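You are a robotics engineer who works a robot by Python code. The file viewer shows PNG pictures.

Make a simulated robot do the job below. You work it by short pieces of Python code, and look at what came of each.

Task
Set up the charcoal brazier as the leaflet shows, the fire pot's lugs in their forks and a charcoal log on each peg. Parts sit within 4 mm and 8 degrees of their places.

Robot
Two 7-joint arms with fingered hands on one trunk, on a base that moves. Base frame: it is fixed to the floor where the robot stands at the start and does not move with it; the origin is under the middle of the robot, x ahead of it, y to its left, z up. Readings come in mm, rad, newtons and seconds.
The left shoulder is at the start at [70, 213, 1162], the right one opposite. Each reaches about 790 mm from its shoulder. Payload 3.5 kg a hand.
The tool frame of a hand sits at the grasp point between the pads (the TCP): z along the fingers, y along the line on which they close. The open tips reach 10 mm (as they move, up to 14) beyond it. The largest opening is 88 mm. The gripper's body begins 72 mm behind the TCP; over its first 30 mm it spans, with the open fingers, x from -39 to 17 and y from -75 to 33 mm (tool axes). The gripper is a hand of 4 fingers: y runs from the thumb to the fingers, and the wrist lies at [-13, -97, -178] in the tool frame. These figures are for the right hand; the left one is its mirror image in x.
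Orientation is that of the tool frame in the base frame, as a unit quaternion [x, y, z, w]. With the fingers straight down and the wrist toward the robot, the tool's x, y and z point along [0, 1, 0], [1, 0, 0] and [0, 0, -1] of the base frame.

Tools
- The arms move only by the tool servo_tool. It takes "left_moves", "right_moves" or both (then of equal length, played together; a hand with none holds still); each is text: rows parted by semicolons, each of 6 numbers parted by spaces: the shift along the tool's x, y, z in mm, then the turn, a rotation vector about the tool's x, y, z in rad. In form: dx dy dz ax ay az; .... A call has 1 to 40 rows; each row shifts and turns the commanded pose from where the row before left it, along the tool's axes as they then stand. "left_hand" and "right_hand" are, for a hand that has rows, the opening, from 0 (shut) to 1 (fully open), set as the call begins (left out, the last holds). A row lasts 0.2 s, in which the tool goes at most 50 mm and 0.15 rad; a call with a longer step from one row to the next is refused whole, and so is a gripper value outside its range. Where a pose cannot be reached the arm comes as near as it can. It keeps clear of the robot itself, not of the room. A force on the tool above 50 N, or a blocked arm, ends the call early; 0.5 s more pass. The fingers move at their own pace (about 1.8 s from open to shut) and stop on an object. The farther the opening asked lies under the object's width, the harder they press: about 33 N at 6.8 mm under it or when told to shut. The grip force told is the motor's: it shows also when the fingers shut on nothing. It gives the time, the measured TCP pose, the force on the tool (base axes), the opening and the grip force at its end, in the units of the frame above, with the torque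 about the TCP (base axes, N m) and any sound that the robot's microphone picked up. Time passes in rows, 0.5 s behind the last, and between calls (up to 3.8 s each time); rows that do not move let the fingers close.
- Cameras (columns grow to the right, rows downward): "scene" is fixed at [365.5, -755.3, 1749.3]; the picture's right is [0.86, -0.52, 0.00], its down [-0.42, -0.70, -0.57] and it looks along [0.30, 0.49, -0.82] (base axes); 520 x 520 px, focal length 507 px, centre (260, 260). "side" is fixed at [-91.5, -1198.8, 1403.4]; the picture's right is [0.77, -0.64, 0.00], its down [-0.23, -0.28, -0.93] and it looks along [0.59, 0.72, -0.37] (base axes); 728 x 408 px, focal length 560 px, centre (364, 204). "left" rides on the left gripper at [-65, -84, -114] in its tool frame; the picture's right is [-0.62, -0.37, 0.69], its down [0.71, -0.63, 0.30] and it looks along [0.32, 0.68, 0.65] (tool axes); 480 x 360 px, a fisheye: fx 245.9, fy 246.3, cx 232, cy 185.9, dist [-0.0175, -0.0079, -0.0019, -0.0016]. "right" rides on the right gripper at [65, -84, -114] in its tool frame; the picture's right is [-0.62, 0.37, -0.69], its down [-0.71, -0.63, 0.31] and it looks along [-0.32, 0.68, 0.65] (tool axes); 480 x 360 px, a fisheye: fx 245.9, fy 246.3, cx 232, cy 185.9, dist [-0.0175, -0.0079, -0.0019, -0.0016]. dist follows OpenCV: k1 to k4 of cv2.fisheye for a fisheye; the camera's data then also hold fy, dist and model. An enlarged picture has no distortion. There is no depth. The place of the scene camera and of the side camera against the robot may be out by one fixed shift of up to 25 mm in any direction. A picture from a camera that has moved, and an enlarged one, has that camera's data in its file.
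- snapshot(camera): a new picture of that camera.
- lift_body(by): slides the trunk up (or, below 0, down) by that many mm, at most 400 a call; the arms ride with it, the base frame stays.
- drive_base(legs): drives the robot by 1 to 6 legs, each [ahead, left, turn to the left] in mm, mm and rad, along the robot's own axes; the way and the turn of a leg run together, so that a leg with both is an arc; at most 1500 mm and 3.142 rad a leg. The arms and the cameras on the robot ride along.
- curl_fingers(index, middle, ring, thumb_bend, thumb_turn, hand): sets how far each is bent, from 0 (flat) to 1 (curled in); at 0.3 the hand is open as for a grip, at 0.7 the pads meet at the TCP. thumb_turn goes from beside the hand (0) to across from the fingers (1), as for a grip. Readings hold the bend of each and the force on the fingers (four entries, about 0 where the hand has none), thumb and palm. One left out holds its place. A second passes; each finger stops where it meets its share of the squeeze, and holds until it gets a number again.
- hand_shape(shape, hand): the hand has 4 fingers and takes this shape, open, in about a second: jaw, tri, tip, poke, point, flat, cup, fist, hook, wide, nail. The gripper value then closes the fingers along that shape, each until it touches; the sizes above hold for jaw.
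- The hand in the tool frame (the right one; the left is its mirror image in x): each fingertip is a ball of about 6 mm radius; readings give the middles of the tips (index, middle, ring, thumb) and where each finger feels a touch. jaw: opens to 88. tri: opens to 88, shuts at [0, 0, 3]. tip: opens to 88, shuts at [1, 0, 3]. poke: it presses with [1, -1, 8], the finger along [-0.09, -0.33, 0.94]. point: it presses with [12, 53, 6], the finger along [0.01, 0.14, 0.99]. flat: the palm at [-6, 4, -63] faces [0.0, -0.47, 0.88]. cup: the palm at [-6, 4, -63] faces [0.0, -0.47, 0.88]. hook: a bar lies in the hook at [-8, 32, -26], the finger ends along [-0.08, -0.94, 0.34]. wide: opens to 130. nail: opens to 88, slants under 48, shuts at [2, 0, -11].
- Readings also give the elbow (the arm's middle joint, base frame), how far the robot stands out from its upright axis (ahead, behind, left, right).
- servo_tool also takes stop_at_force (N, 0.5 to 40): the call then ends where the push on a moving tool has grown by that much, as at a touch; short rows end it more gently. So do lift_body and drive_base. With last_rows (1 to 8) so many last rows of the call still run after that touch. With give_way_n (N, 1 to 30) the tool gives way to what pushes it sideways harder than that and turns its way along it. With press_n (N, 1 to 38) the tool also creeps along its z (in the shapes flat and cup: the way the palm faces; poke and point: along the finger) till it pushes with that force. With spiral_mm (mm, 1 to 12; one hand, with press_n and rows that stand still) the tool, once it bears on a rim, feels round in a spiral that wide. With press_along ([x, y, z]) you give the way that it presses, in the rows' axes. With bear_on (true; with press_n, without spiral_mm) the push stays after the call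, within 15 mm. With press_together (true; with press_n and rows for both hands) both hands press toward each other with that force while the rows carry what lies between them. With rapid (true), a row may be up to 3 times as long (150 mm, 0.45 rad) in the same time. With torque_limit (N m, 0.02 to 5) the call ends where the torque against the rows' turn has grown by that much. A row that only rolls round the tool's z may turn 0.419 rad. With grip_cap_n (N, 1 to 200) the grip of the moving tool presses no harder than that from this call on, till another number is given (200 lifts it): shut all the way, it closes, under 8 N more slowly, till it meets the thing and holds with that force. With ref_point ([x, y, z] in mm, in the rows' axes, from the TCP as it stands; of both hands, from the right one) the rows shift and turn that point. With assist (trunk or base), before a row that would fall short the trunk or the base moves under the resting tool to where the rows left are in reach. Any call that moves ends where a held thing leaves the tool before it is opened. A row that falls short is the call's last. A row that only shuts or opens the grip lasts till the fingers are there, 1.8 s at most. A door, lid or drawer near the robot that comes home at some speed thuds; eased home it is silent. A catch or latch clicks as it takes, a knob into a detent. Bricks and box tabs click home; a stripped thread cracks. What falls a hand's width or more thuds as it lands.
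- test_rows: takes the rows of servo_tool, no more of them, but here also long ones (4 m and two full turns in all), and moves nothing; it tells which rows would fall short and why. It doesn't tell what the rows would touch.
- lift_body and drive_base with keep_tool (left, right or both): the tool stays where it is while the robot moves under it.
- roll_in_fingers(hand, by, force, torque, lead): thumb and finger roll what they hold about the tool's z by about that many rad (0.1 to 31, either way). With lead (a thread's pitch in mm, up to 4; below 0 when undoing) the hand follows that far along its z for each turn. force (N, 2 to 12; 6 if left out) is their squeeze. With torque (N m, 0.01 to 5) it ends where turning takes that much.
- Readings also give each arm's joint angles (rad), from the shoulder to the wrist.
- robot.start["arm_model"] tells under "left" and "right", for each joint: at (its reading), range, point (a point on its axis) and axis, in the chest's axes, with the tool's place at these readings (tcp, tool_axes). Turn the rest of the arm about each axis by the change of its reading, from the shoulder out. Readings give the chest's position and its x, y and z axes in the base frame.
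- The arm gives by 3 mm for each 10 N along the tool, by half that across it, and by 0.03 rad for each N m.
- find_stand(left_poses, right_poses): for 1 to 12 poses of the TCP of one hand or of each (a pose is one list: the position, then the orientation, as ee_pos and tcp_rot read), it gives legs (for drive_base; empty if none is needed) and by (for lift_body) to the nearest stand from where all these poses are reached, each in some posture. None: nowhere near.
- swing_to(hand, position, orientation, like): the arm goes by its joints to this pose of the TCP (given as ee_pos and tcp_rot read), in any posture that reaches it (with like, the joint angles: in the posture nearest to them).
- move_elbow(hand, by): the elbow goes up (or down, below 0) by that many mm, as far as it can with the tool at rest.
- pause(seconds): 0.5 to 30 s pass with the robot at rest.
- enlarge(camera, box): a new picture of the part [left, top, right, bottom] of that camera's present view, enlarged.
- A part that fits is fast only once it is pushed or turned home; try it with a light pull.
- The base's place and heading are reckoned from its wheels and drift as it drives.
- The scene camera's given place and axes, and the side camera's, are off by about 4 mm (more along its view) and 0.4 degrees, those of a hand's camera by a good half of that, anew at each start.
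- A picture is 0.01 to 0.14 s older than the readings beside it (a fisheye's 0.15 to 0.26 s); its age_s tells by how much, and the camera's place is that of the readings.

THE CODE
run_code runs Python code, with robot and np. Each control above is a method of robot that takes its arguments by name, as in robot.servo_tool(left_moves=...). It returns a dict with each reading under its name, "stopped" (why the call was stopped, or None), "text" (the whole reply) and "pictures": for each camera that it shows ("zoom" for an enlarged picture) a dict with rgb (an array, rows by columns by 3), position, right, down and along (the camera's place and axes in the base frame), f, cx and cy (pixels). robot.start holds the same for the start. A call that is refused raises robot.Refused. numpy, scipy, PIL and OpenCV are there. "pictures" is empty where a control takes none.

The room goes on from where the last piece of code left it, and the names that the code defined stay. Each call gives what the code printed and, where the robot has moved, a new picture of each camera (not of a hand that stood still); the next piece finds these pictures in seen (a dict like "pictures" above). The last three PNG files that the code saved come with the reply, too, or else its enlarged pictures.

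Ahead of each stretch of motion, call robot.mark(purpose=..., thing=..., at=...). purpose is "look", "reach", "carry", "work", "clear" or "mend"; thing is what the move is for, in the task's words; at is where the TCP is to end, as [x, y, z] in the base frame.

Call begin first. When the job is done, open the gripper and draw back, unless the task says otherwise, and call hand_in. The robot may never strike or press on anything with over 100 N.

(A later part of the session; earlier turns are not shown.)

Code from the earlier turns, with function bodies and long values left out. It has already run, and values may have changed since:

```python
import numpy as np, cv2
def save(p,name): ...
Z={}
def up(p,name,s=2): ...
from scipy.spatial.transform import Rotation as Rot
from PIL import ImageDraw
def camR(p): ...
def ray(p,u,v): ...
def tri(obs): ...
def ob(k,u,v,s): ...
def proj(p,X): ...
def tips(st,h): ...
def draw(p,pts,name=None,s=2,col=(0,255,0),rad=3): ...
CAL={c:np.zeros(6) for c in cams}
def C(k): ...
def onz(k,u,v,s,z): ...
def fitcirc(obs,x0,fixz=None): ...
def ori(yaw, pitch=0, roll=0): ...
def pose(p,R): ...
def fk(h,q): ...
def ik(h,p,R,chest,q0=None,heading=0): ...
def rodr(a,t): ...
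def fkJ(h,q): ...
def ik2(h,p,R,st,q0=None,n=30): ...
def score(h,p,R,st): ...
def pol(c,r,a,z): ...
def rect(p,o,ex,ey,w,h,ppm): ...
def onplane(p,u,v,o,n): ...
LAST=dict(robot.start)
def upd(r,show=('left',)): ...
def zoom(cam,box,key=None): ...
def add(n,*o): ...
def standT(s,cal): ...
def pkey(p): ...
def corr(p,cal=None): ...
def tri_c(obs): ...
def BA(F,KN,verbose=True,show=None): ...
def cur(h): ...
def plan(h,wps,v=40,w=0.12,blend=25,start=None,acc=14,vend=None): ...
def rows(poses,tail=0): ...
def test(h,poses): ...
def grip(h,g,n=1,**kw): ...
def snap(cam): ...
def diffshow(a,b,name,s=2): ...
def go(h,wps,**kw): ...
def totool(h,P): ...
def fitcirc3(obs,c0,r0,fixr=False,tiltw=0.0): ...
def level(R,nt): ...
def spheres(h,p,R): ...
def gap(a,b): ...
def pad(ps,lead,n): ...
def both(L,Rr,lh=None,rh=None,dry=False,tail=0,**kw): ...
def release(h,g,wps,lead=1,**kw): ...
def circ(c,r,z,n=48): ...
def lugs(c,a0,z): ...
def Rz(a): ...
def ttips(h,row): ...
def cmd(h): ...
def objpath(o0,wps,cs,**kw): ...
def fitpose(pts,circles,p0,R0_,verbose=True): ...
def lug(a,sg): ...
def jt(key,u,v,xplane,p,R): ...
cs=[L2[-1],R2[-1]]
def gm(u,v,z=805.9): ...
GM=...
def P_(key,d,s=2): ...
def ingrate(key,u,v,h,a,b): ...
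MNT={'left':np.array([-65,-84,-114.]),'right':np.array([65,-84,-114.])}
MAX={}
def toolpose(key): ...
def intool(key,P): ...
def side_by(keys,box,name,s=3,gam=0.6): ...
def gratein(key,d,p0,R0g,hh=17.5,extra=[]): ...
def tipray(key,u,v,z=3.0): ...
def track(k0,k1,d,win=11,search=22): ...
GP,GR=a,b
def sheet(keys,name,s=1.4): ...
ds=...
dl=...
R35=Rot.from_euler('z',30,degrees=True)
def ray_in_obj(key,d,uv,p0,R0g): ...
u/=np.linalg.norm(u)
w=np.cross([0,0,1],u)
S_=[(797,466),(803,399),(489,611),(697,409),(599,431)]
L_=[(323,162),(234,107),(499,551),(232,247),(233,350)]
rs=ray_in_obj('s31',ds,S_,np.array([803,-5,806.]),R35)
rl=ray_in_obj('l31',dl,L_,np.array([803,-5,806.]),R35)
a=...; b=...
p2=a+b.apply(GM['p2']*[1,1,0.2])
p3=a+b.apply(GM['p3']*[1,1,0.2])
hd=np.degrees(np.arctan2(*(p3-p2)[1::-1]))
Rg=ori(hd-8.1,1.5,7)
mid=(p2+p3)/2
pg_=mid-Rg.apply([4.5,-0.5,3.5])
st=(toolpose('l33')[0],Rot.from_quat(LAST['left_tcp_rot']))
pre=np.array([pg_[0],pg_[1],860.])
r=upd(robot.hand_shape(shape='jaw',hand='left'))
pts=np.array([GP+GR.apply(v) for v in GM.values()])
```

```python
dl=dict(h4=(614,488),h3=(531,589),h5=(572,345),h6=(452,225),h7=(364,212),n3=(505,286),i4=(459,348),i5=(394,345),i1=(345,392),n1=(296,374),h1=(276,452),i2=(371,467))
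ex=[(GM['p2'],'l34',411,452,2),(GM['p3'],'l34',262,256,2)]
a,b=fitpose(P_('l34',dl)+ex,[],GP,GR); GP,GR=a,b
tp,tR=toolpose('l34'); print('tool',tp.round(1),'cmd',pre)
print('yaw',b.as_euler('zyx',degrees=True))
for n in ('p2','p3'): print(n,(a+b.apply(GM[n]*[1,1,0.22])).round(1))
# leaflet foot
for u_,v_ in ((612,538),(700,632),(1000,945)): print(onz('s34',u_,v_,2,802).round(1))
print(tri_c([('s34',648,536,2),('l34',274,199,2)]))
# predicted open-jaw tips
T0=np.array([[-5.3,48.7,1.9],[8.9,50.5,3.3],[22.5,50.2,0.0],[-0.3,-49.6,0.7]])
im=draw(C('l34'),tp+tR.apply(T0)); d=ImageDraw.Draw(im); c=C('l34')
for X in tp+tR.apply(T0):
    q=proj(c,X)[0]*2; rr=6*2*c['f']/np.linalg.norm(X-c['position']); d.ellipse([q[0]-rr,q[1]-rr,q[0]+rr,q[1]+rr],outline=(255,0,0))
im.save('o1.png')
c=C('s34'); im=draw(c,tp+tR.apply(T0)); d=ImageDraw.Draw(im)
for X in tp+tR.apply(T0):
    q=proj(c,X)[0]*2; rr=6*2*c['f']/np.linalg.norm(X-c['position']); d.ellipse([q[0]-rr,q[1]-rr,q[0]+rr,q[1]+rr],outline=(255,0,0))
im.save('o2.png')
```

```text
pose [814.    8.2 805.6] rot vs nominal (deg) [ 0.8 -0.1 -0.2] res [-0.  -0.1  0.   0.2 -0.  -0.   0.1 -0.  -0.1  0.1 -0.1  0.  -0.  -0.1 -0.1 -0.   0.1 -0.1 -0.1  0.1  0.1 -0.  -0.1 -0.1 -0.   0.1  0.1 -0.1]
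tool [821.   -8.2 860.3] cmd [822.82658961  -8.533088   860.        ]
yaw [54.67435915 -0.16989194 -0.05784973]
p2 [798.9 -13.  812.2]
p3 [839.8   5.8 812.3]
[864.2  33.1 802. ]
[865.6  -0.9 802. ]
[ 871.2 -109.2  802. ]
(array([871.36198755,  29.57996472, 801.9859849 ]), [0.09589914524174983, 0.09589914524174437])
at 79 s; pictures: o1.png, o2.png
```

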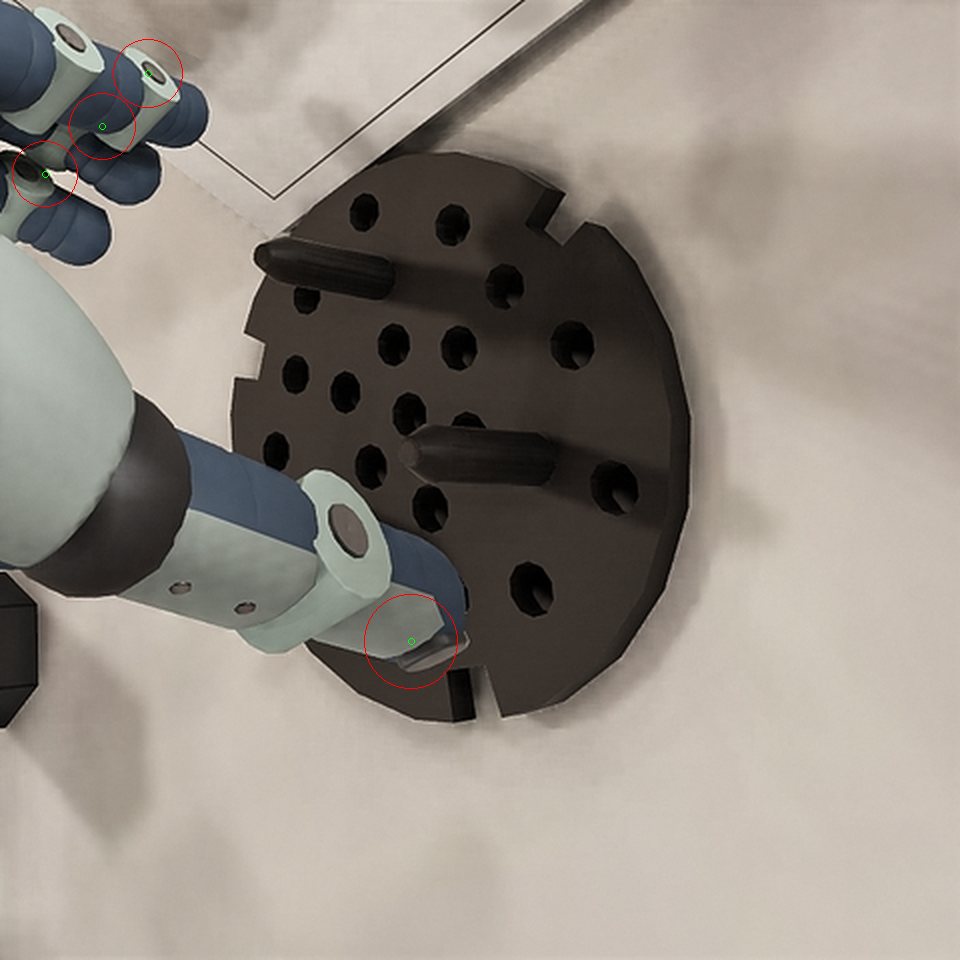

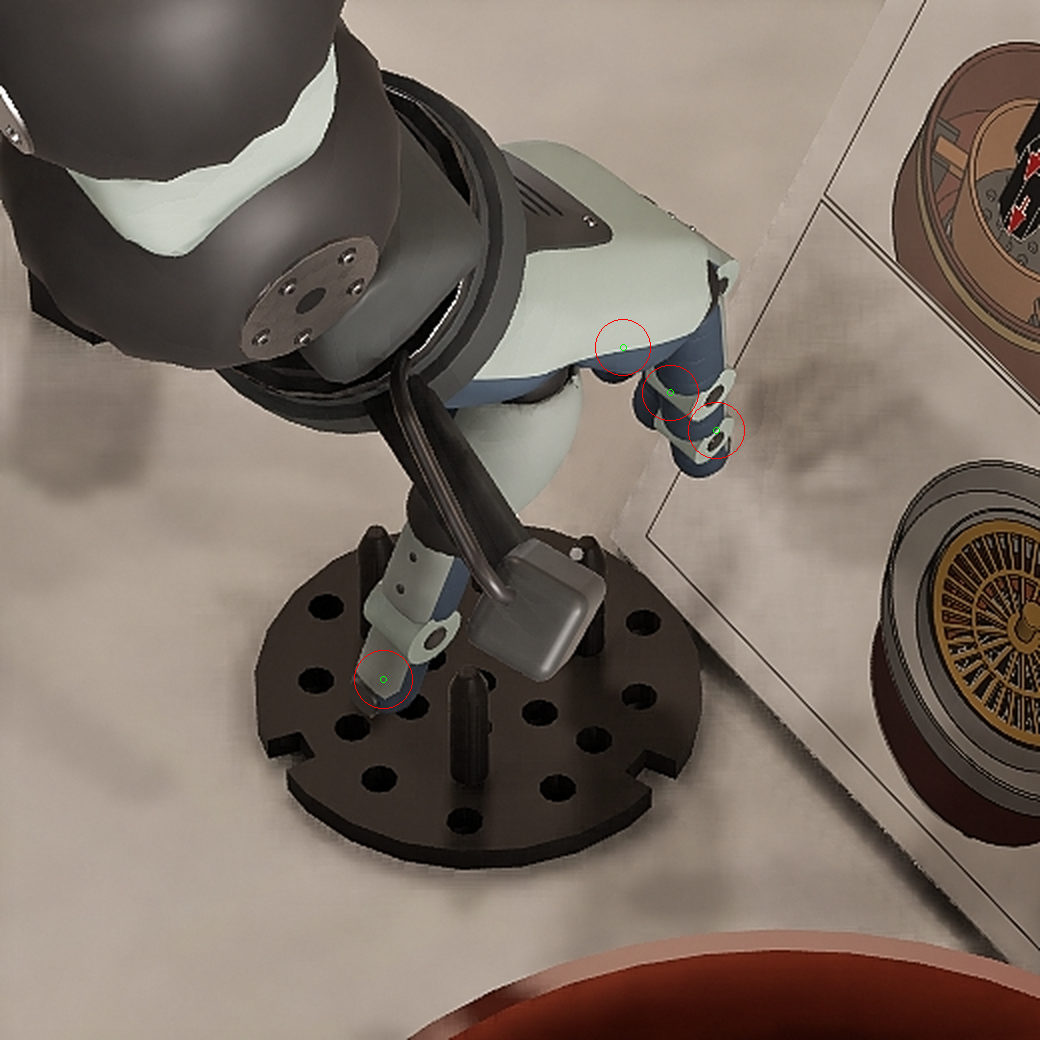

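```python
ds=dict(h4=(464,820),h3=(379,779),h5=(557,787),h6=(638,695),h7=(643,622),n3=(593,739),i4=(540,712),h2=(316,680),n2=(352,727))
S_=[(701,450),(659,405),(394,686)]; L_=[(176,114),(129,173),(420,600)]
rs=ray_in_obj('s34',ds,S_,GP,GR); rl=ray_in_obj('l34',dl,L_,GP,GR)
for i,nm in enumerate(('index','middle','thumb')):
    X,e=tri([rs[i],rl[i]]); print(nm,intool('l34',GP+GR.apply(X)).round(1),np.round(e,1))
print(LAST['left_fingertips'])
print(ttips('left','0 0 0 0 0 0')[1])
print([tipray('l34',*uv,z).tolist() for uv,z in (((176,114),4.6),((129,173),4.2),((79,233),1.6))])
```

```text
pose [816.3  11.1 802.9] rot vs nominal (deg) [-0.  -0.2 -0.3] res [ 0.   0.  -0.1 -0.1 -0.   0.   0.1  0.2 -0.1 -0.2  0.1 -0.  -0.1 -0.   0.   0.1  0.1  0. ]
pose [814.    8.2 805.5] rot vs nominal (deg) [ 0.1 -0.  -0. ] res [-0.  -0.1  0.   0.2  0.  -0.   0.2  0.  -0.1  0.1 -0.1  0.1 -0.  -0.1 -0.1 -0.   0.1 -0.1 -0.1  0.1  0.1 -0.  -0.1 -0.1]
index [ 0.8 51.7 16.4] [0.7 0.7]
middle [19.9 59.2 24.1] [1.7 1.7]
thumb [  2.2 -43.2  12.2] [0.4 0.4]
[[-4.8, 43.2, 4.6], [9.3, 46.4, 4.2], [23.9, 46.2, 1.6], [0.0, -46.9, 1.7]]
every row is in reach
left fingertips at the last pose, as now bent (base frame): [[867.0, 1.0, 856.0], [867.0, 15.0, 858.0], [863.0, 28.0, 862.0], [776.0, -22.0, 856.0]]
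[[-4.8, 39.5, 4.6], [8.7, 38.2, 4.2], [21.7, 35.0, 1.6]]
at 79 s; pictures: scene, side
```

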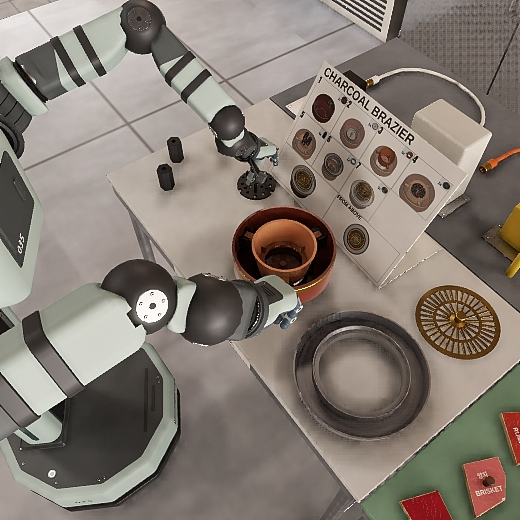

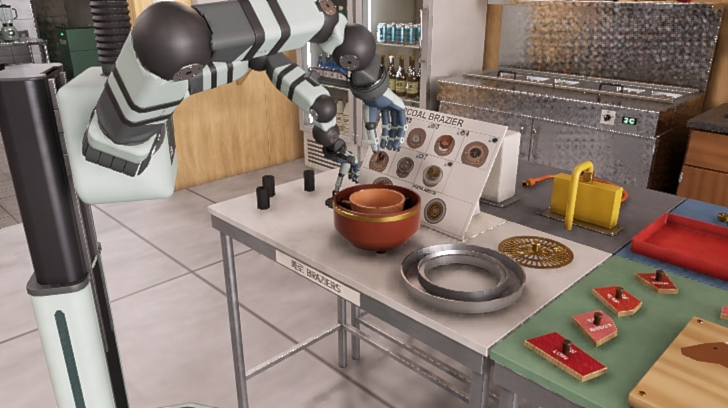

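```python
for k,v in LAST.items():
    if k not in ('text',): print(k,':',str(v)[:300])
print({k:(np.round(v,4) if not isinstance(v,dict) else len(v)) for k,v in CAL.items()})
print(MNT,MAX)
```

```text
stopped : None
clock : 78.5
left_ee_pos : [822.8, -7.9, 859.3]
left_tcp_rot : [0.595, 0.801, 0.047, -0.04]
left_ft_force : [-1.0, 0.4, -1.1]
left_moment : [0.01, 0.01, 0.01]
left_grip_width : 81.3
left_finger_force : 0.0
left_shape : jaw
left_bend : [0.34, 0.34, 0.34, 0.33, 0.98]
left_finger forces : [0.1, 0.1, 0.1, 0.1, 0.0, 0.1]
left_fingertips : [[-4.8, 43.2, 4.6], [9.3, 46.4, 4.2], [23.9, 46.2, 1.6], [0.0, -46.9, 1.7]]
left_joint angles : [1.902, 0.443, 0.738, 1.566, 1.155, 0.326, 0.229]
left_elbow : [631.4, 106.8, 1228.6]
right_ee_pos : [539.4, -470.7, 1125.8]
right_tcp_rot : [0.607, 0.794, 0.002, 0.001]
right_ft_force : [-0.1, 0.2, -0.6]
right_moment : [-0.01, 0.0, -0.02]
right_grip_width : 17.4
right_finger_force : 0.1
right_shape : jaw
right_bend : [0.63, 0.62, 0.63, 0.62, 1.0]
right_finger forces : [0.1, 0.1, 0.0, 0.0, 0.0, 0.0]
right_fingertips : [[4.1, 13.8, 3.2], [-9.6, 14.7, 2.6], [-23.1, 14.8, -0.4], [0.7, -14.7, 1.3]]
right_joint angles : [2.67, 0.89, 0.747, 1.805, 0.806, -0.513, -1.213]
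right_elbow : [167.5, -505.4, 1330.3]
trunk travel left (down, up) : [-723.0, 117.0]
robot x, y, heading : [185.9, -43.7, -0.444]
stands out : [607.0, 265.0, 398.0, 508.0]
chest position : [191.5, -42.8, 1159.2]
chest axes : [[0.9044, -0.4266, -0.0033], [0.4266, 0.9044, 0.0005], [0.0028, -0.0018, 1.0]]
pictures : {'scene': {'position': array([ 365.5, -755.3, 1749.3]), 'right': array([ 0.8552, -0.5182,  0.    ]), 'down': array([-0.4245, -0.7006, -0.5736]), 'along': array([ 0.2972,  0.4905, -0.8192]), 'f': 507.1, 'cx': 260.0, 'cy': 260.0, 'age_s': 0.055, 'rgb': array([[[160, 148, 140],
        [166, 155, 146],
arm_model : {'left': {'at': [2.60421, 0.62308, 0.97215, 1.77395, 1.15262, -0.23248, -0.46478], 'range': [[-1.15192, 2.96706], [-0.40143, 2.56563], [-2.56563, 2.56563], [0.03491, 2.51327], [-1.46608, 1.46608], [-2.00713, 2.00713], [-3.00197, 3.00197]], 'point': [[66.7, 145.7, 0.3], [66.7, 213.2, 0.3], [103.3, 26
left joints allow a turn about the tool's z of : [2.793, -1.047]
left_mean force : [-0.9, -0.74, -0.23]
left_touch : [[0.5, 31.5, 4.0], None, None, [-0.3, -21.1, 2.3]]
right_mean force : [0.13, 0.04, -0.02]
stopped in row 6 (left hand) : the force on the tool changed by as much as was asked; the commanded pose now lies on the row's line, as far along as the tool got
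right joints allow a turn about the tool's z of : [2.443, -3.491]
right_touch : [[4.0, 2.8, 2.9], [-9.7, 2.8, 3.1], [-24.0, 5.6, 0.6], [0.7, -2.6, 3.0]]
stopped in row 10 (right hand) : the force on the tool changed by as much as was asked; the commanded pose now lies on the row's line, as far along as the tool got
stopped in row 4 (left hand) : the held thing left the tool; the commanded pose is now the measured one
stopped in row 7 (left hand) : the held thing left the tool; the commanded pose is now the measured one
{'scene': array([ 0.0082, -0.0019, -0.0026,  0.5747, -3.052 ,  0.8857]), 'side': array([ 0.0016, -0.0006, -0.0013, -0.6029,  2.4497, -6.4352]), 'left': array([ 0.0027,  0.001 ,  0.003 ,  1.4368, -1.7505,  0.3408]), 'right': array([-0.001 , -0.0009,  0.0001, -2.2729,  0.3598,  2.4011]), 'shift': array([-2.3608, 11.6681, -9.286 ]), 'stands': 1, 'pn': 9}
{'left': array([ -65.,  -84., -114.]), 'right': array([  65.,  -84., -114.])} {'left': array([[-0.62083944, -0.36931203,  0.69149621],
       [ 0.71359276, -0.63143212,  0.30344498],
       [ 0.32456704,  0.6818373 ,  0.65555636]]), 'right': array([[-0.62107099,  0.36590601, -0.69309712],
       [-0.71287861, -0.63121999,  0.30555752],
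       [-0.32569143,  0.68386703,  0.65287899]])}
at 79 s; pictures: none, as the robot has not moved
```

```python
p2=GP+GR.apply(GM['p2']*[1,1,0.22]); p3=GP+GR.apply(GM['p3']*[1,1,0.22]); hd=np.degrees(np.arctan2(*(p3-p2)[1::-1]))
Rg=ori(hd-8.1,1.5,4.5); mid=(p2+p3)/2; pg_=mid-Rg.apply([4.5,-0.5,3.5]); pg_[2]=819.5; print(pg_)
st=toolpose('l34')
robot.mark(purpose='reach',thing='grate',at=pg_.round().tolist())
r=go('left',[(pg_,Rg)],start=st,v=14,acc=6,grip=0.69,tail=1,grip_cap_n=200)
print(r['left_fingertips'],r['left_bend'],r['left_finger forces'])
zoom('left',[185,140,365,320],'l35'); zoom('scene',[215,125,305,215],'s35')
pts=np.array([GP+GR.apply(v) for v in GM.values()])
draw(C('l35'),pts,'p1.png'); draw(C('s35'),pts,'p2.png')
print({n:tuple((proj(C('l35'),GP+GR.apply(v))[0]*2).round().astype(int).tolist()) for n,v in GM.items()})
```

```text
[821.138065    -8.09173353 819.5       ]
t=80.2 stopped=None
 left pos [823.3, -6.4, 819.1] yaw 16.8 z-axis [-0.     0.09  -0.996] F [-0.1, -0.3, 0.1] M [0.0, 0.02, 0.0] grip 61.5/0.0N
  rows 6 err [ 2.2  1.7 -0.4] [0.42 0.16 0.23]
  > left joints allow a turn about the tool's z of: [2.618, -0.873]
  vs chain [ 0.1  1.8 -0.1] [ 0.41  0.11 -0.01]
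[[-5.5, 36.0, 3.8], [9.4, 36.3, 2.8], [22.4, 37.3, 0.6], [0.2, -37.5, 1.3]] [0.42, 0.42, 0.42, 0.43, 0.99] [0.0, 0.0, 0.0, 0.0, 0.0, 0.0]
{'c': (282, 528), 'h1': (147, 571), 'h2': (240, 765), 'h3': (396, 733), 'h4': (490, 613), 'h5': (454, 446), 'h6': (339, 312), 'h7': (250, 301), 'h8': (188, 394), 'n1': (172, 483), 'n2': (311, 741), 'n3': (387, 380), 'i1': (220, 502), 'i2': (240, 588), 'i3': (340, 552), 'i4': (337, 451), 'i5': (271, 449), 'p1': (39, 642), 'p2': (242, 566), 'p3': (113, 340), 'N1+': (112, 486), 'N1-': (124, 436), 'N2+': (359, 886), 'N2-': (307, 891), 'N3+': (437, 264), 'N3-': (477, 303)}
at 80 s; pictures: scene, left, side, p1.png, p2.png
```

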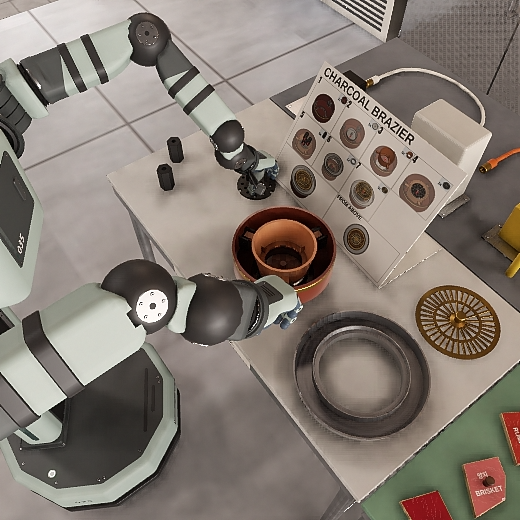

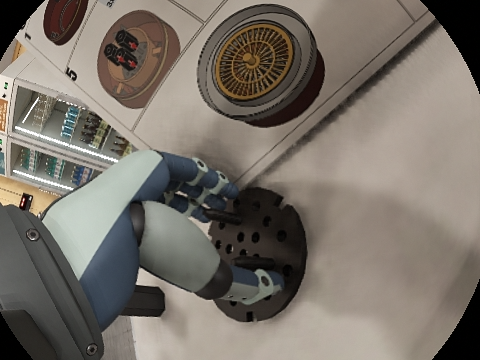

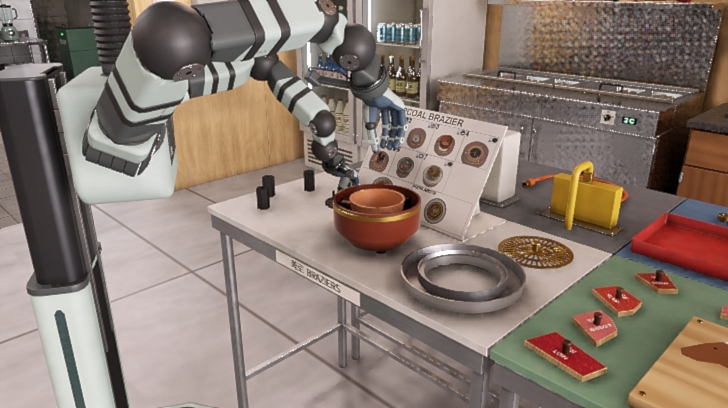

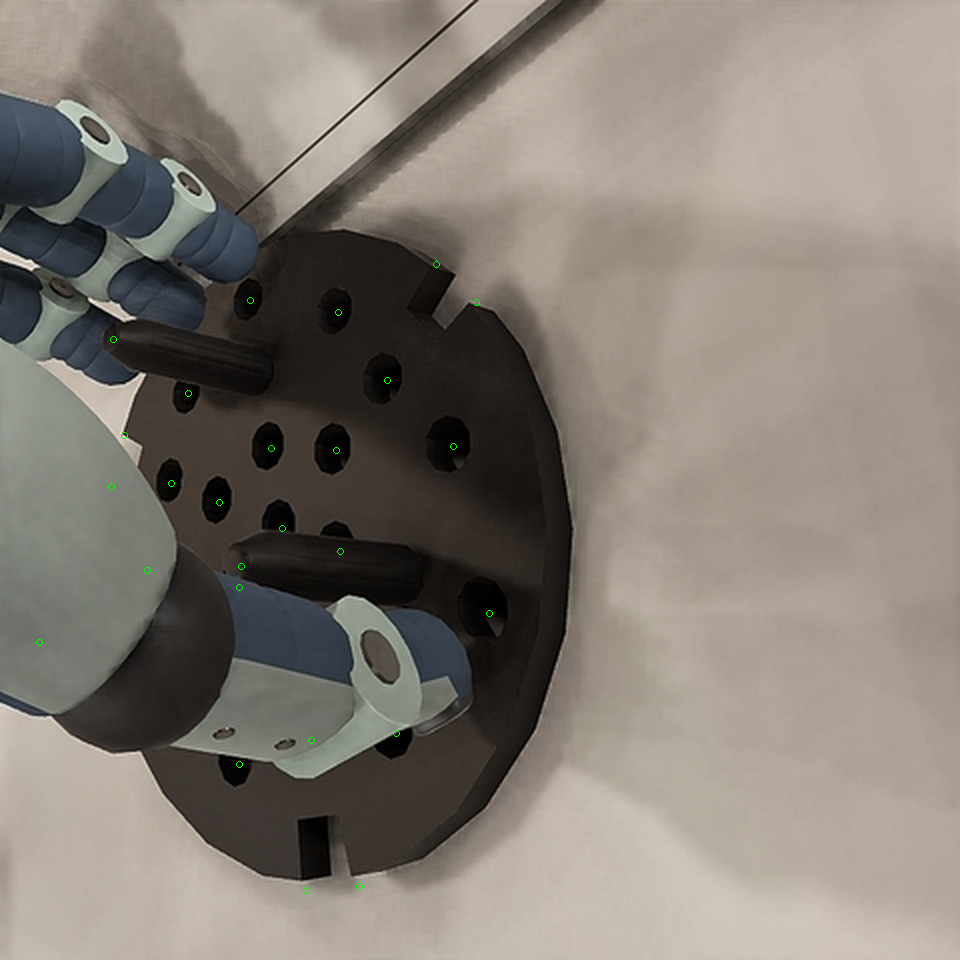

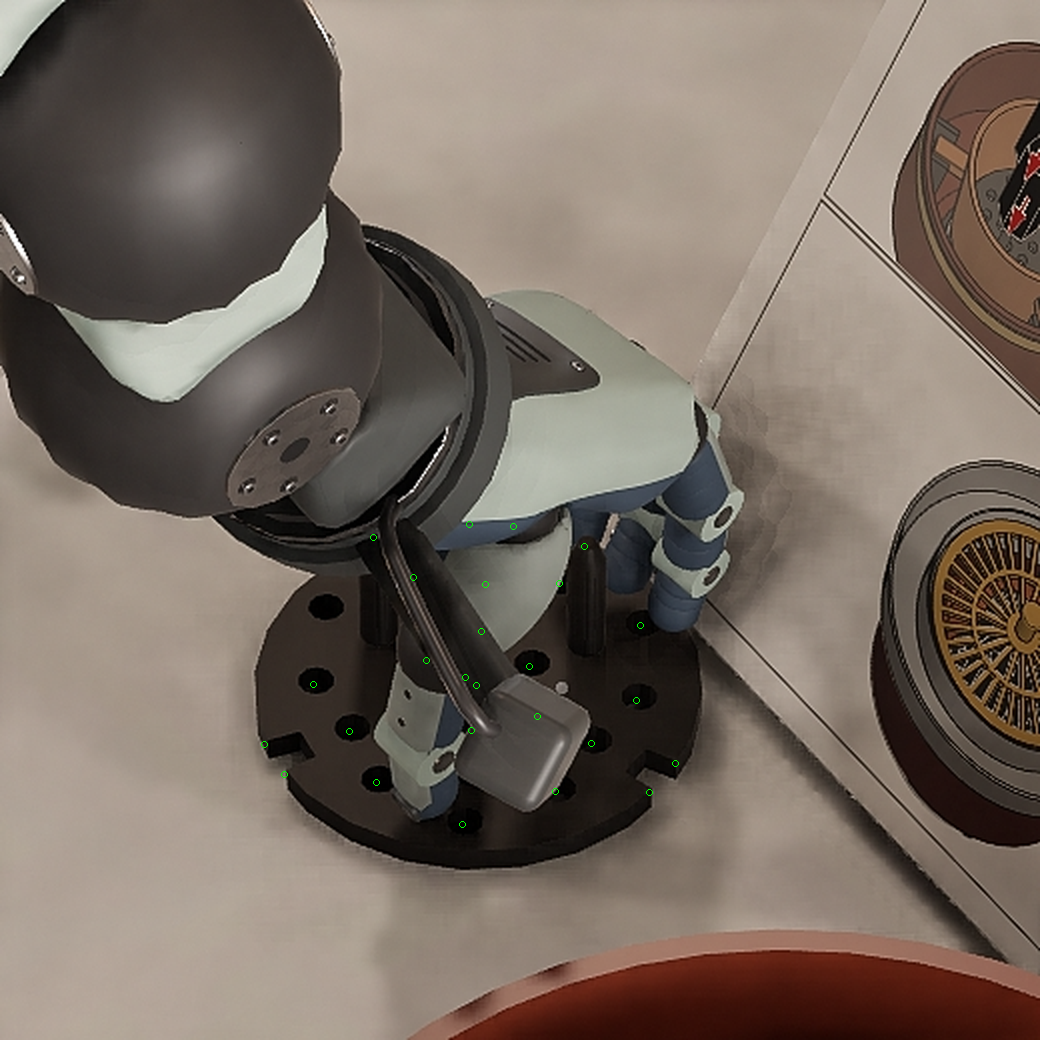

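```python
dl35=dict(h4=(482,607),h5=(448,444),h6=(335,310),h7=(248,299),n3=(383,378),i4=(332,448),i5=(267,446),i1=(216,499),n1=(169,480))
ex=[(GM['p3'],'l35',114,339,2),(GM['p2'],'l35',235,562,2)]
a,b=fitpose(P_('l35',dl35)+ex,[],GP,GR); tp,tR=toolpose('l35'); print('tool',tp.round(1),tR.as_quat().round(3))
for n in ('p2','p3'): print(n,intool('l35',a+b.apply(GM[n]*[1,1,0.25])).round(1))
print('plate normal in tool',tR.inv().apply(b.apply([0,0,1])).round(3))
T=np.array(LAST['left_fingertips']); W=tp+tR.apply(T); print('tip heights above plate',b.inv().apply(W-a)[:,2].round(1))
c=C('l35'); im=draw(c,W); d=ImageDraw.Draw(im)
for X in W:
    q=proj(c,X)[0]*2; rr=6*2*c['f']/np.linalg.norm(X-c['position']); d.ellipse([q[0]-rr,q[1]-rr,q[0]+rr,q[1]+rr],outline=(255,0,0))
im.save('q1.png')
ds=dict(h3=(379,779),h6=(638,695),n3=(593,739),h2=(316,680),n2=(352,727),i5=(532,661))
rs=ray_in_obj('s34',dict(h4=(464,820),h3=(379,779),h5=(557,787),h6=(638,695),h7=(643,622),n3=(593,739),i4=(540,712),h2=(316,680),n2=(352,727)),[(675,606),(623,568),(430,792)],GP,GR)
rl=ray_in_obj('l35',dl35,[(226,250),(173,302),(420,660)],GP,GR)
for i,nm in enumerate(('index','middle','thumb')):
    X,e=tri([rs[i],rl[i]]); print(nm,intool('l35',a+b.apply(X)).round(1),np.round(e,1),'angle %.0f'%np.degrees(np.arccos(rs[i][1]@rl[i][1]/np.linalg.norm(rs[i][1])/np.linalg.norm(rl[i][1]))))
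    for rr in (rs,rl):
        o,dd=rr[i]; o=intool('l35',a+b.apply(o)); dd=tR.inv().apply(b.apply(dd)); zt=T[[0,1,3][i],2]; print('    at reading z',(o+dd*(zt-o[2])/dd[2]).round(1))
```

```text
pose [815.1   9.5 804.9] rot vs nominal (deg) [ 0.   0.  -0.2] res [-0.   0.2 -0.1 -0.  -0.   0.1 -0.1  0.1 -0.1  0.   0.   0.   0.1 -0.   0.1 -0.1  0.1 -0.  -0.4 -0.2  0.3 -0.1]
tool [822.8  -6.7 819.2] [ 0.596  0.801  0.037 -0.026]
p2 [  1.2 -23.4   6.2]
p3 [ 7.2 21.2  7.9]
plate normal in tool [ 0.087  0.026 -0.996]
tip heights above plate [11.  13.3 16.6 12.1]
pose [816.3  11.1 802.9] rot vs nominal (deg) [-0.  -0.2 -0.3] res [ 0.   0.  -0.1 -0.1 -0.   0.   0.1  0.2 -0.1 -0.2  0.1 -0.  -0.1 -0.   0.   0.1  0.1  0. ]
pose [815.1   9.3 805.2] rot vs nominal (deg) [ 0.3  0.3 -0.1] res [ 0.   0.1 -0.  -0.1  0.   0.1 -0.   0.1 -0.  -0.   0.  -0.   0.1 -0.   0.  -0.1 -0.   0. ]
index [-5.9 34.6  4. ] [0.5 0.5] angle 11
    at reading z [-6.5 34.4  3.8]
    at reading z [-5.5 34.5  3.8]
middle [ 6.5 32.2  0.3] [0.3 0.3] angle 11
    at reading z [ 8.1 33.8  2.8]
    at reading z [ 7.8 34.7  2.8]
thumb [  0.4 -36.8   7.8] [0.5 0.5] angle 9
    at reading z [ -3.3 -40.8   1.3]
    at reading z [ -2.6 -39.1   1.3]
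at 80 s; pictures: q1.png
```

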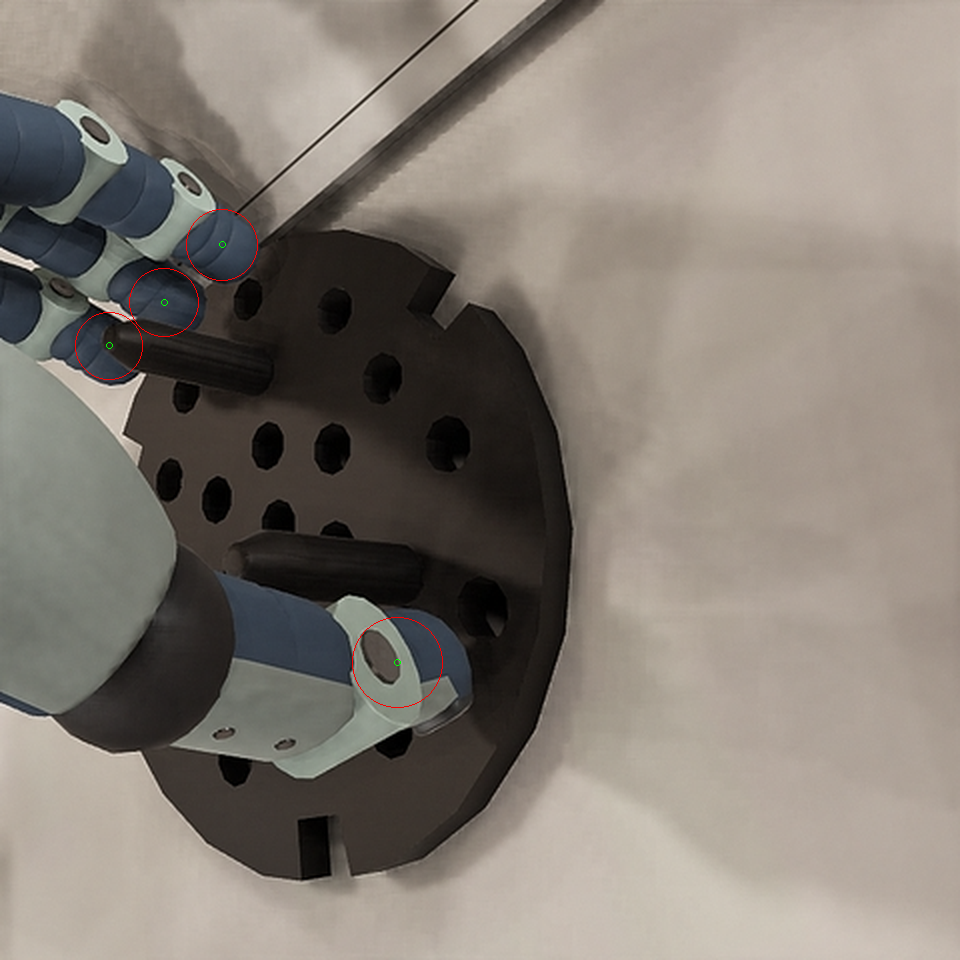

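```python
def curl(h,**kw):
    r=upd(robot.curl_fingers(hand=h,**kw),(h,))
    print('  tips',r[h+'_fingertips'],'\n  forces',r[h+'_finger forces'],'bend',r[h+'_bend'],'\n  touch',r.get(h+'_touch'))
    return r
r=curl('left',index=0.485,middle=0.44,ring=0.57,thumb_bend=0.445)
st=toolpose('l35'); Rn=st[1]*Rot.from_euler('x',1.0,degrees=True)
ps=[(st[0]+np.array([0,0,-z]),Rn if z>0 else st[1]) for z in (0,2,3.5,4.3,5,5.7,6.4,7.1)]
r=upd(robot.servo_tool(left_moves=rows(ps),stop_at_force=1.5)); print(r['left_fingertips'],r['left_finger forces'],r.get('left_touch'))
print([l for l in r['text'].split('\n') if 'stopped' in l])
zoom('left',[185,140,365,320],'l36'); d36=track('l35','l36',dl35); print(d36)
a,b=fitpose(P_('l36',d36),[],a,b); tp,tR=toolpose('l36'); print('tool',tp.round(1))
for n in ('p2','p3'): print(n,intool('l36',a+b.apply(GM[n]*[1,1,0.25])).round(1))
T=np.array(LAST['left_fingertips']); W=tp+tR.apply(T); print('tip heights above plate',b.inv().apply(W-a)[:,2].round(1))
draw(C('l36'),W,'r1.png')
```

```text
t=81.1 stopped=None
 left pos [823.2, -6.4, 819.3] yaw 16.7 z-axis [ 0.     0.087 -0.996] F [-0.2, -0.3, 0.4] M [0.01, 0.01, -0.01] grip 51.4/0.0N
  tips [[-4.7, 30.8, 4.2], [9.4, 35.4, 3.4], [23.3, 21.2, 1.0], [-0.5, -36.1, 2.6]] 
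  forces [0.0, 0.0, 0.0, 0.1, 0.0, 0.0] bend [0.47, 0.44, 0.55, 0.44, 0.99] 
  touch None
t=82.3 stopped=stopped in row 4 (left hand): the force on the tool changed by as much as was asked; the commanded pose now lies on the row's line, as far along as the tool got
 left pos [823.5, -7.5, 815.7] yaw 16.8 z-axis [-0.016  0.082 -0.997] F [-1.0, -0.6, -0.5] M [0.01, 0.01, 0.0] grip 49.7/0.1N
[[-5.2, 29.1, 2.3], [9.4, 35.4, 3.4], [23.3, 21.2, 1.0], [-0.8, -35.0, 2.5]] [0.0, 0.0, 0.1, 0.0, 0.0, 0.0] None
["stopped in row 4 (left hand): the force on the tool changed by as much as was asked; the commanded pose now lies on the row's line, as far along as the tool got"]
{'h4': (470.0, 607.5), 'h5': (435.3, 443.2), 'h6': (320.7, 306.6), 'h7': (281.2, 276.8), 'n3': (369.3, 376.1), 'i4': (318.2, 446.7), 'i5': (252.7, 444.5), 'i1': (201.3, 498.5), 'n1': (202.0, 498.9)}
pose [813.1   3.5 810.2] rot vs nominal (deg) [-4.1  3.7  0.4] res [-0.5  1.3 -0.3 -0.6  0.7 -0.7 -6.6  2.9  0.1 -0.7  0.3  0.   0.9  0.3  1.3  0.7 -6.5 -2.6]
tool [824.2  -7.4 816.4]
p2 [ -1.7 -27.2  -4.3]
p3 [ 4.3 17.2  0.5]
tip heights above plate [ 5.7  7.1 10.2  0.3]
at 82 s; pictures: scene, left, side, r1.png
```

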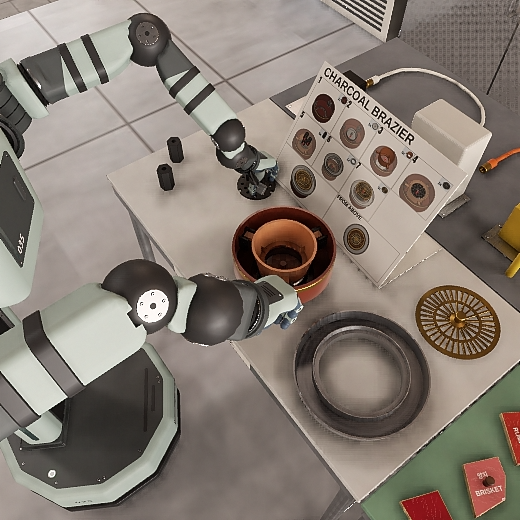

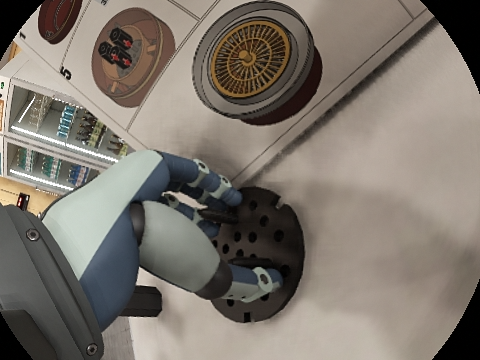

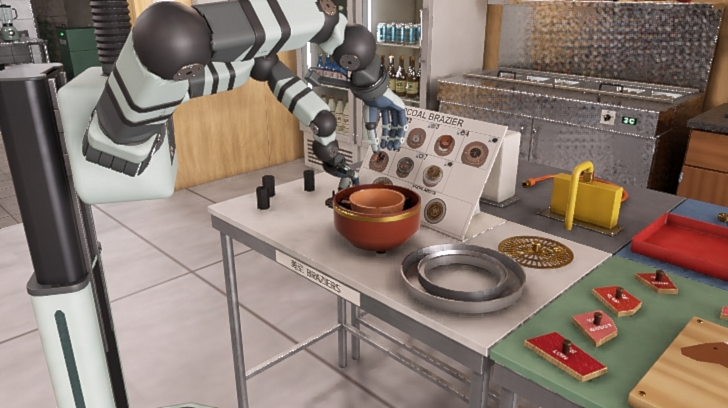

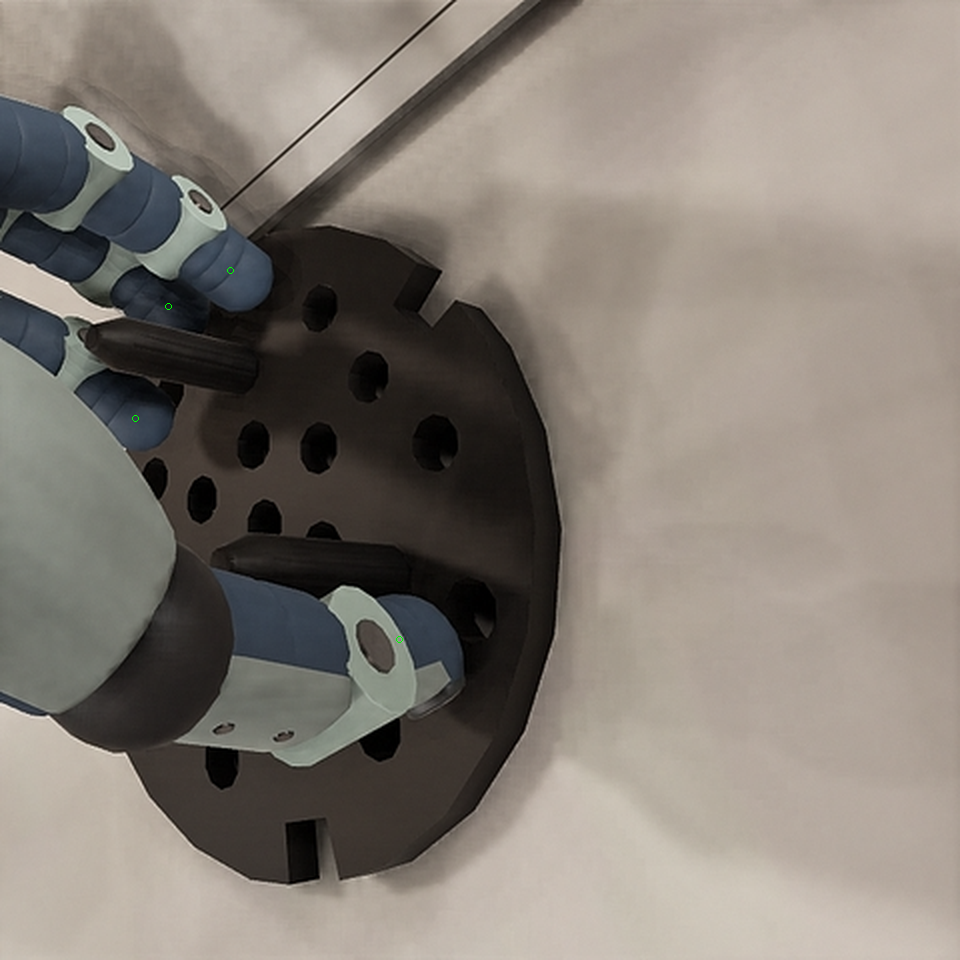

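```python
d36={k:v for k,v in d36.items() if k not in('h7','n1')}; d36['h2']=(221,765)
ex=[(GM['p3'],'l36',91,339,2)]
a,b=fitpose(P_('l36',d36)+ex,[],GP,GR); tp,tR=toolpose('l36'); print('tool',tp.round(1))
for n in ('p2','p3'): print(n,intool('l36',a+b.apply(GM[n]*[1,1,0.25])).round(1))
T=np.array([[-5,29.1,4.3],[9.2,35.4,3.6],[23.3,21.2,1.0],[-0.3,-35,2.5]]); W=tp+tR.apply(T); print('tip heights above plate',b.inv().apply(W-a)[:,2].round(1))
print([tipray('l36',*uv,z).tolist() for uv,z in (((238,276),4.3),((175,303),3.6),((139,415),1.0))])
```

```text
pose [815.6   8.1 806. ] rot vs nominal (deg) [-0.   0.4  0.1] res [ 0.1  0.3 -0.1 -0.2 -0.2  0.1 -0.1 -0.1 -0.   0.1 -0.   0.1  0.   0.1  0.1 -0.2  0.1 -0.4]
tool [824.2  -7.4 816.4]
p2 [  1.  -24.2   2.5]
p3 [ 7.3 20.4  3.7]
tip heights above plate [ 6.1  8.1 11.7  7.4]
[[-5.0, 28.9, 4.3], [8.0, 35.1, 3.6], [22.4, 21.3, 1.0]]
at 82 s; pictures: none, as the robot has not moved
```

```python
r=curl('left',middle=0.55,thumb_bend=0.478)
zoom('left',[185,140,365,320],'l37'); d37=track('l36','l37',d36,search=10); print(d37)
a,b=fitpose(P_('l37',d37),[],a,b); tp,tR=toolpose('l37'); print('tool',tp.round(1))
for n in ('p2','p3'): print(n,intool('l37',a+b.apply(GM[n]*[1,1,0.25])).round(1))
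T=np.array(LAST['left_fingertips']); W=tp+tR.apply(T)
draw(C('l37'),W,'r2.png')
```

```text
t=83.5 stopped=None
 left pos [822.4, -7.5, 816.7] yaw 16.7 z-axis [-0.018  0.083 -0.996] F [-1.6, -1.0, 0.9] M [0.02, 0.04, -0.01] grip 50.3/9.5N
  tips [[-5.1, 30.2, 3.5], [9.5, 24.7, 4.2], [23.3, 21.2, 1.0], [-1.2, -35.2, 3.2]] 
  forces [0.0, 8.9, 0.0, 0.0, 9.8, 0.0] bend [0.48, 0.53, 0.55, 0.46, 0.99] 
  touch [None, [8.8, 21.1, 3.0], None, [-0.1, -31.1, 3.1]]
{'h4': (485.7, 627.5), 'h5': (453.9, 463.2), 'h6': (335.5, 326.6), 'n3': (386.2, 396.1), 'i4': (333.9, 466.7), 'i5': (266.2, 464.5), 'i1': (213.6, 518.5), 'h2': (235.7, 785.0)}
pose [811.1   9.  803.3] rot vs nominal (deg) [0.9 1.1 0.7] res [ 0.5  0.2 -0.3 -0.2 -0.   0.2 -0.2 -0.1 -0.  -0.   0.1  0.   0.2  0.  -0.2 -0.1]
tool [822.2  -7.1 816.6]
p2 [  1.7 -26.3   5.6]
p3 [ 8.5 18.2  7.3]
at 84 s; pictures: scene, side, r2.png
```

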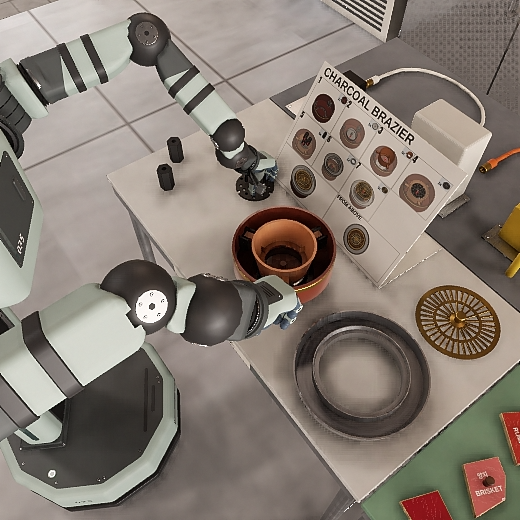

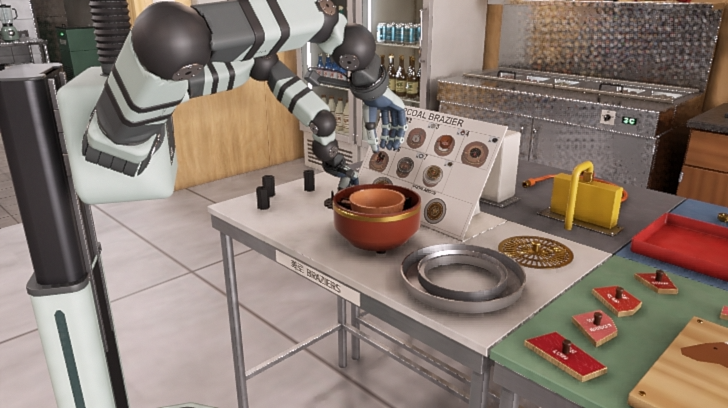

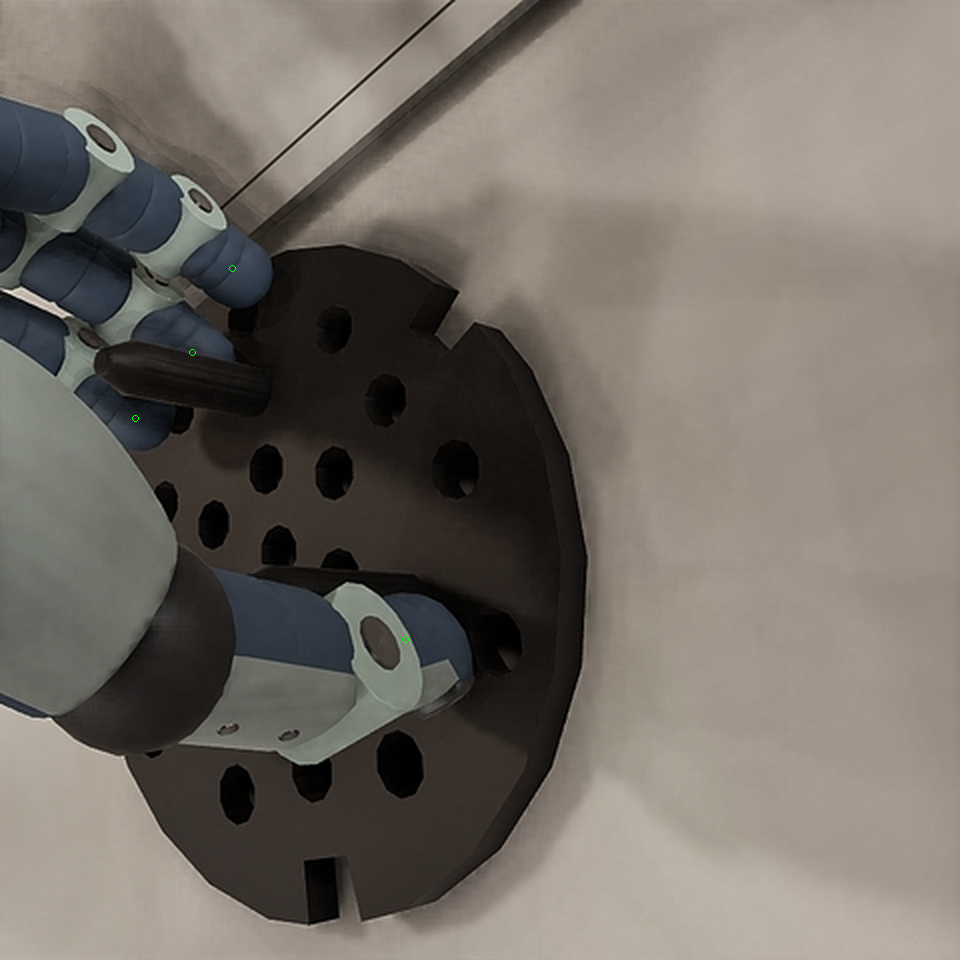

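```python
d37=dict(h5=(456,469),h6=(334,328),n3=(386,400),i4=(334,473),i5=(266,469),i1=(214,524),h2=(238,795),h3=(401,764))
ex=[(GM['p3'],'l37',103,361,2)]
a,b=fitpose(P_('l37',d37)+ex,[],GP,GR); tp,tR=toolpose('l37'); print('tool',tp.round(1))
for n in ('p2','p3'): print(n,intool('l37',a+b.apply(GM[n]*[1,1,0.25])).round(1))
T=np.array(LAST['left_fingertips']); W=tp+tR.apply(T); print('tip heights above plate',b.inv().apply(W-a)[:,2].round(1))
Wg=b.inv().apply(W-a); print('tips along/lateral',[((x-GM['p3']*[1,1,0])@u).round(1) for x in Wg],[((x-GM['p3']*[1,1,0])@w).round(1) for x in Wg])
```

```text
pose [809.3   7.2 805.4] rot vs nominal (deg) [ 0.3 -0.2  0.3] res [-0.  -0.  -0.   0.1 -0.  -0.1  0.  -0.1 -0.  -0.  -0.1 -0.1  0.1  0.  -0.   0.1  0.1  0.1]
tool [822.2  -7.1 816.6]
p2 [  0.9 -28.8   3.6]
p3 [ 7.5 15.7  4.3]
tip heights above plate [ 7.4  7.9 12.2  7.9]
tips along/lateral [np.float64(12.4), np.float64(9.1), np.float64(7.7), np.float64(-51.7)] [np.float64(-14.6), np.float64(0.6), np.float64(14.5), np.float64(-1.2)]
at 84 s; pictures: none, as the robot has not moved
```

```python
st=toolpose('l37')
robot.mark(purpose='carry',thing='grate',at=[822,-7,827])
ps=[(st[0]+np.array([0,0,z]),st[1]) for z in (0,1,2.5,4.5,7,9,10)]
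r=upd(robot.servo_tool(left_moves=rows(ps,2))); print(r['left_fingertips'],r['left_finger forces'],r.get('left_touch'),r.get('left_mean force'))
zoom('left',[185,140,365,320],'l38'); up(Z['l38'],'r3.png',2)
zoom('scene',[215,135,305,225],'s38'); up(Z['s38'],'r4.png',2)
```

```text
t=85.6 stopped=None
 left pos [822.7, -7.3, 826.0] yaw 16.9 z-axis [-0.015  0.081 -0.997] F [-0.1, 0.1, -2.6] M [-0.01, -0.07, 0.02] grip 50.3/9.9N
[[-5.2, 31.1, 2.9], [9.8, 24.8, 5.2], [23.3, 21.2, 1.0], [1.4, -34.3, 2.7]] [0.2, 9.7, 0.0, 0.1, 9.7, 0.1] [None, [8.7, 22.4, 3.7], None, [2.6, -29.8, 3.0]] [0.01, 0.1, -2.64]
at 86 s; pictures: scene, left, side, r3.png, r4.png
```

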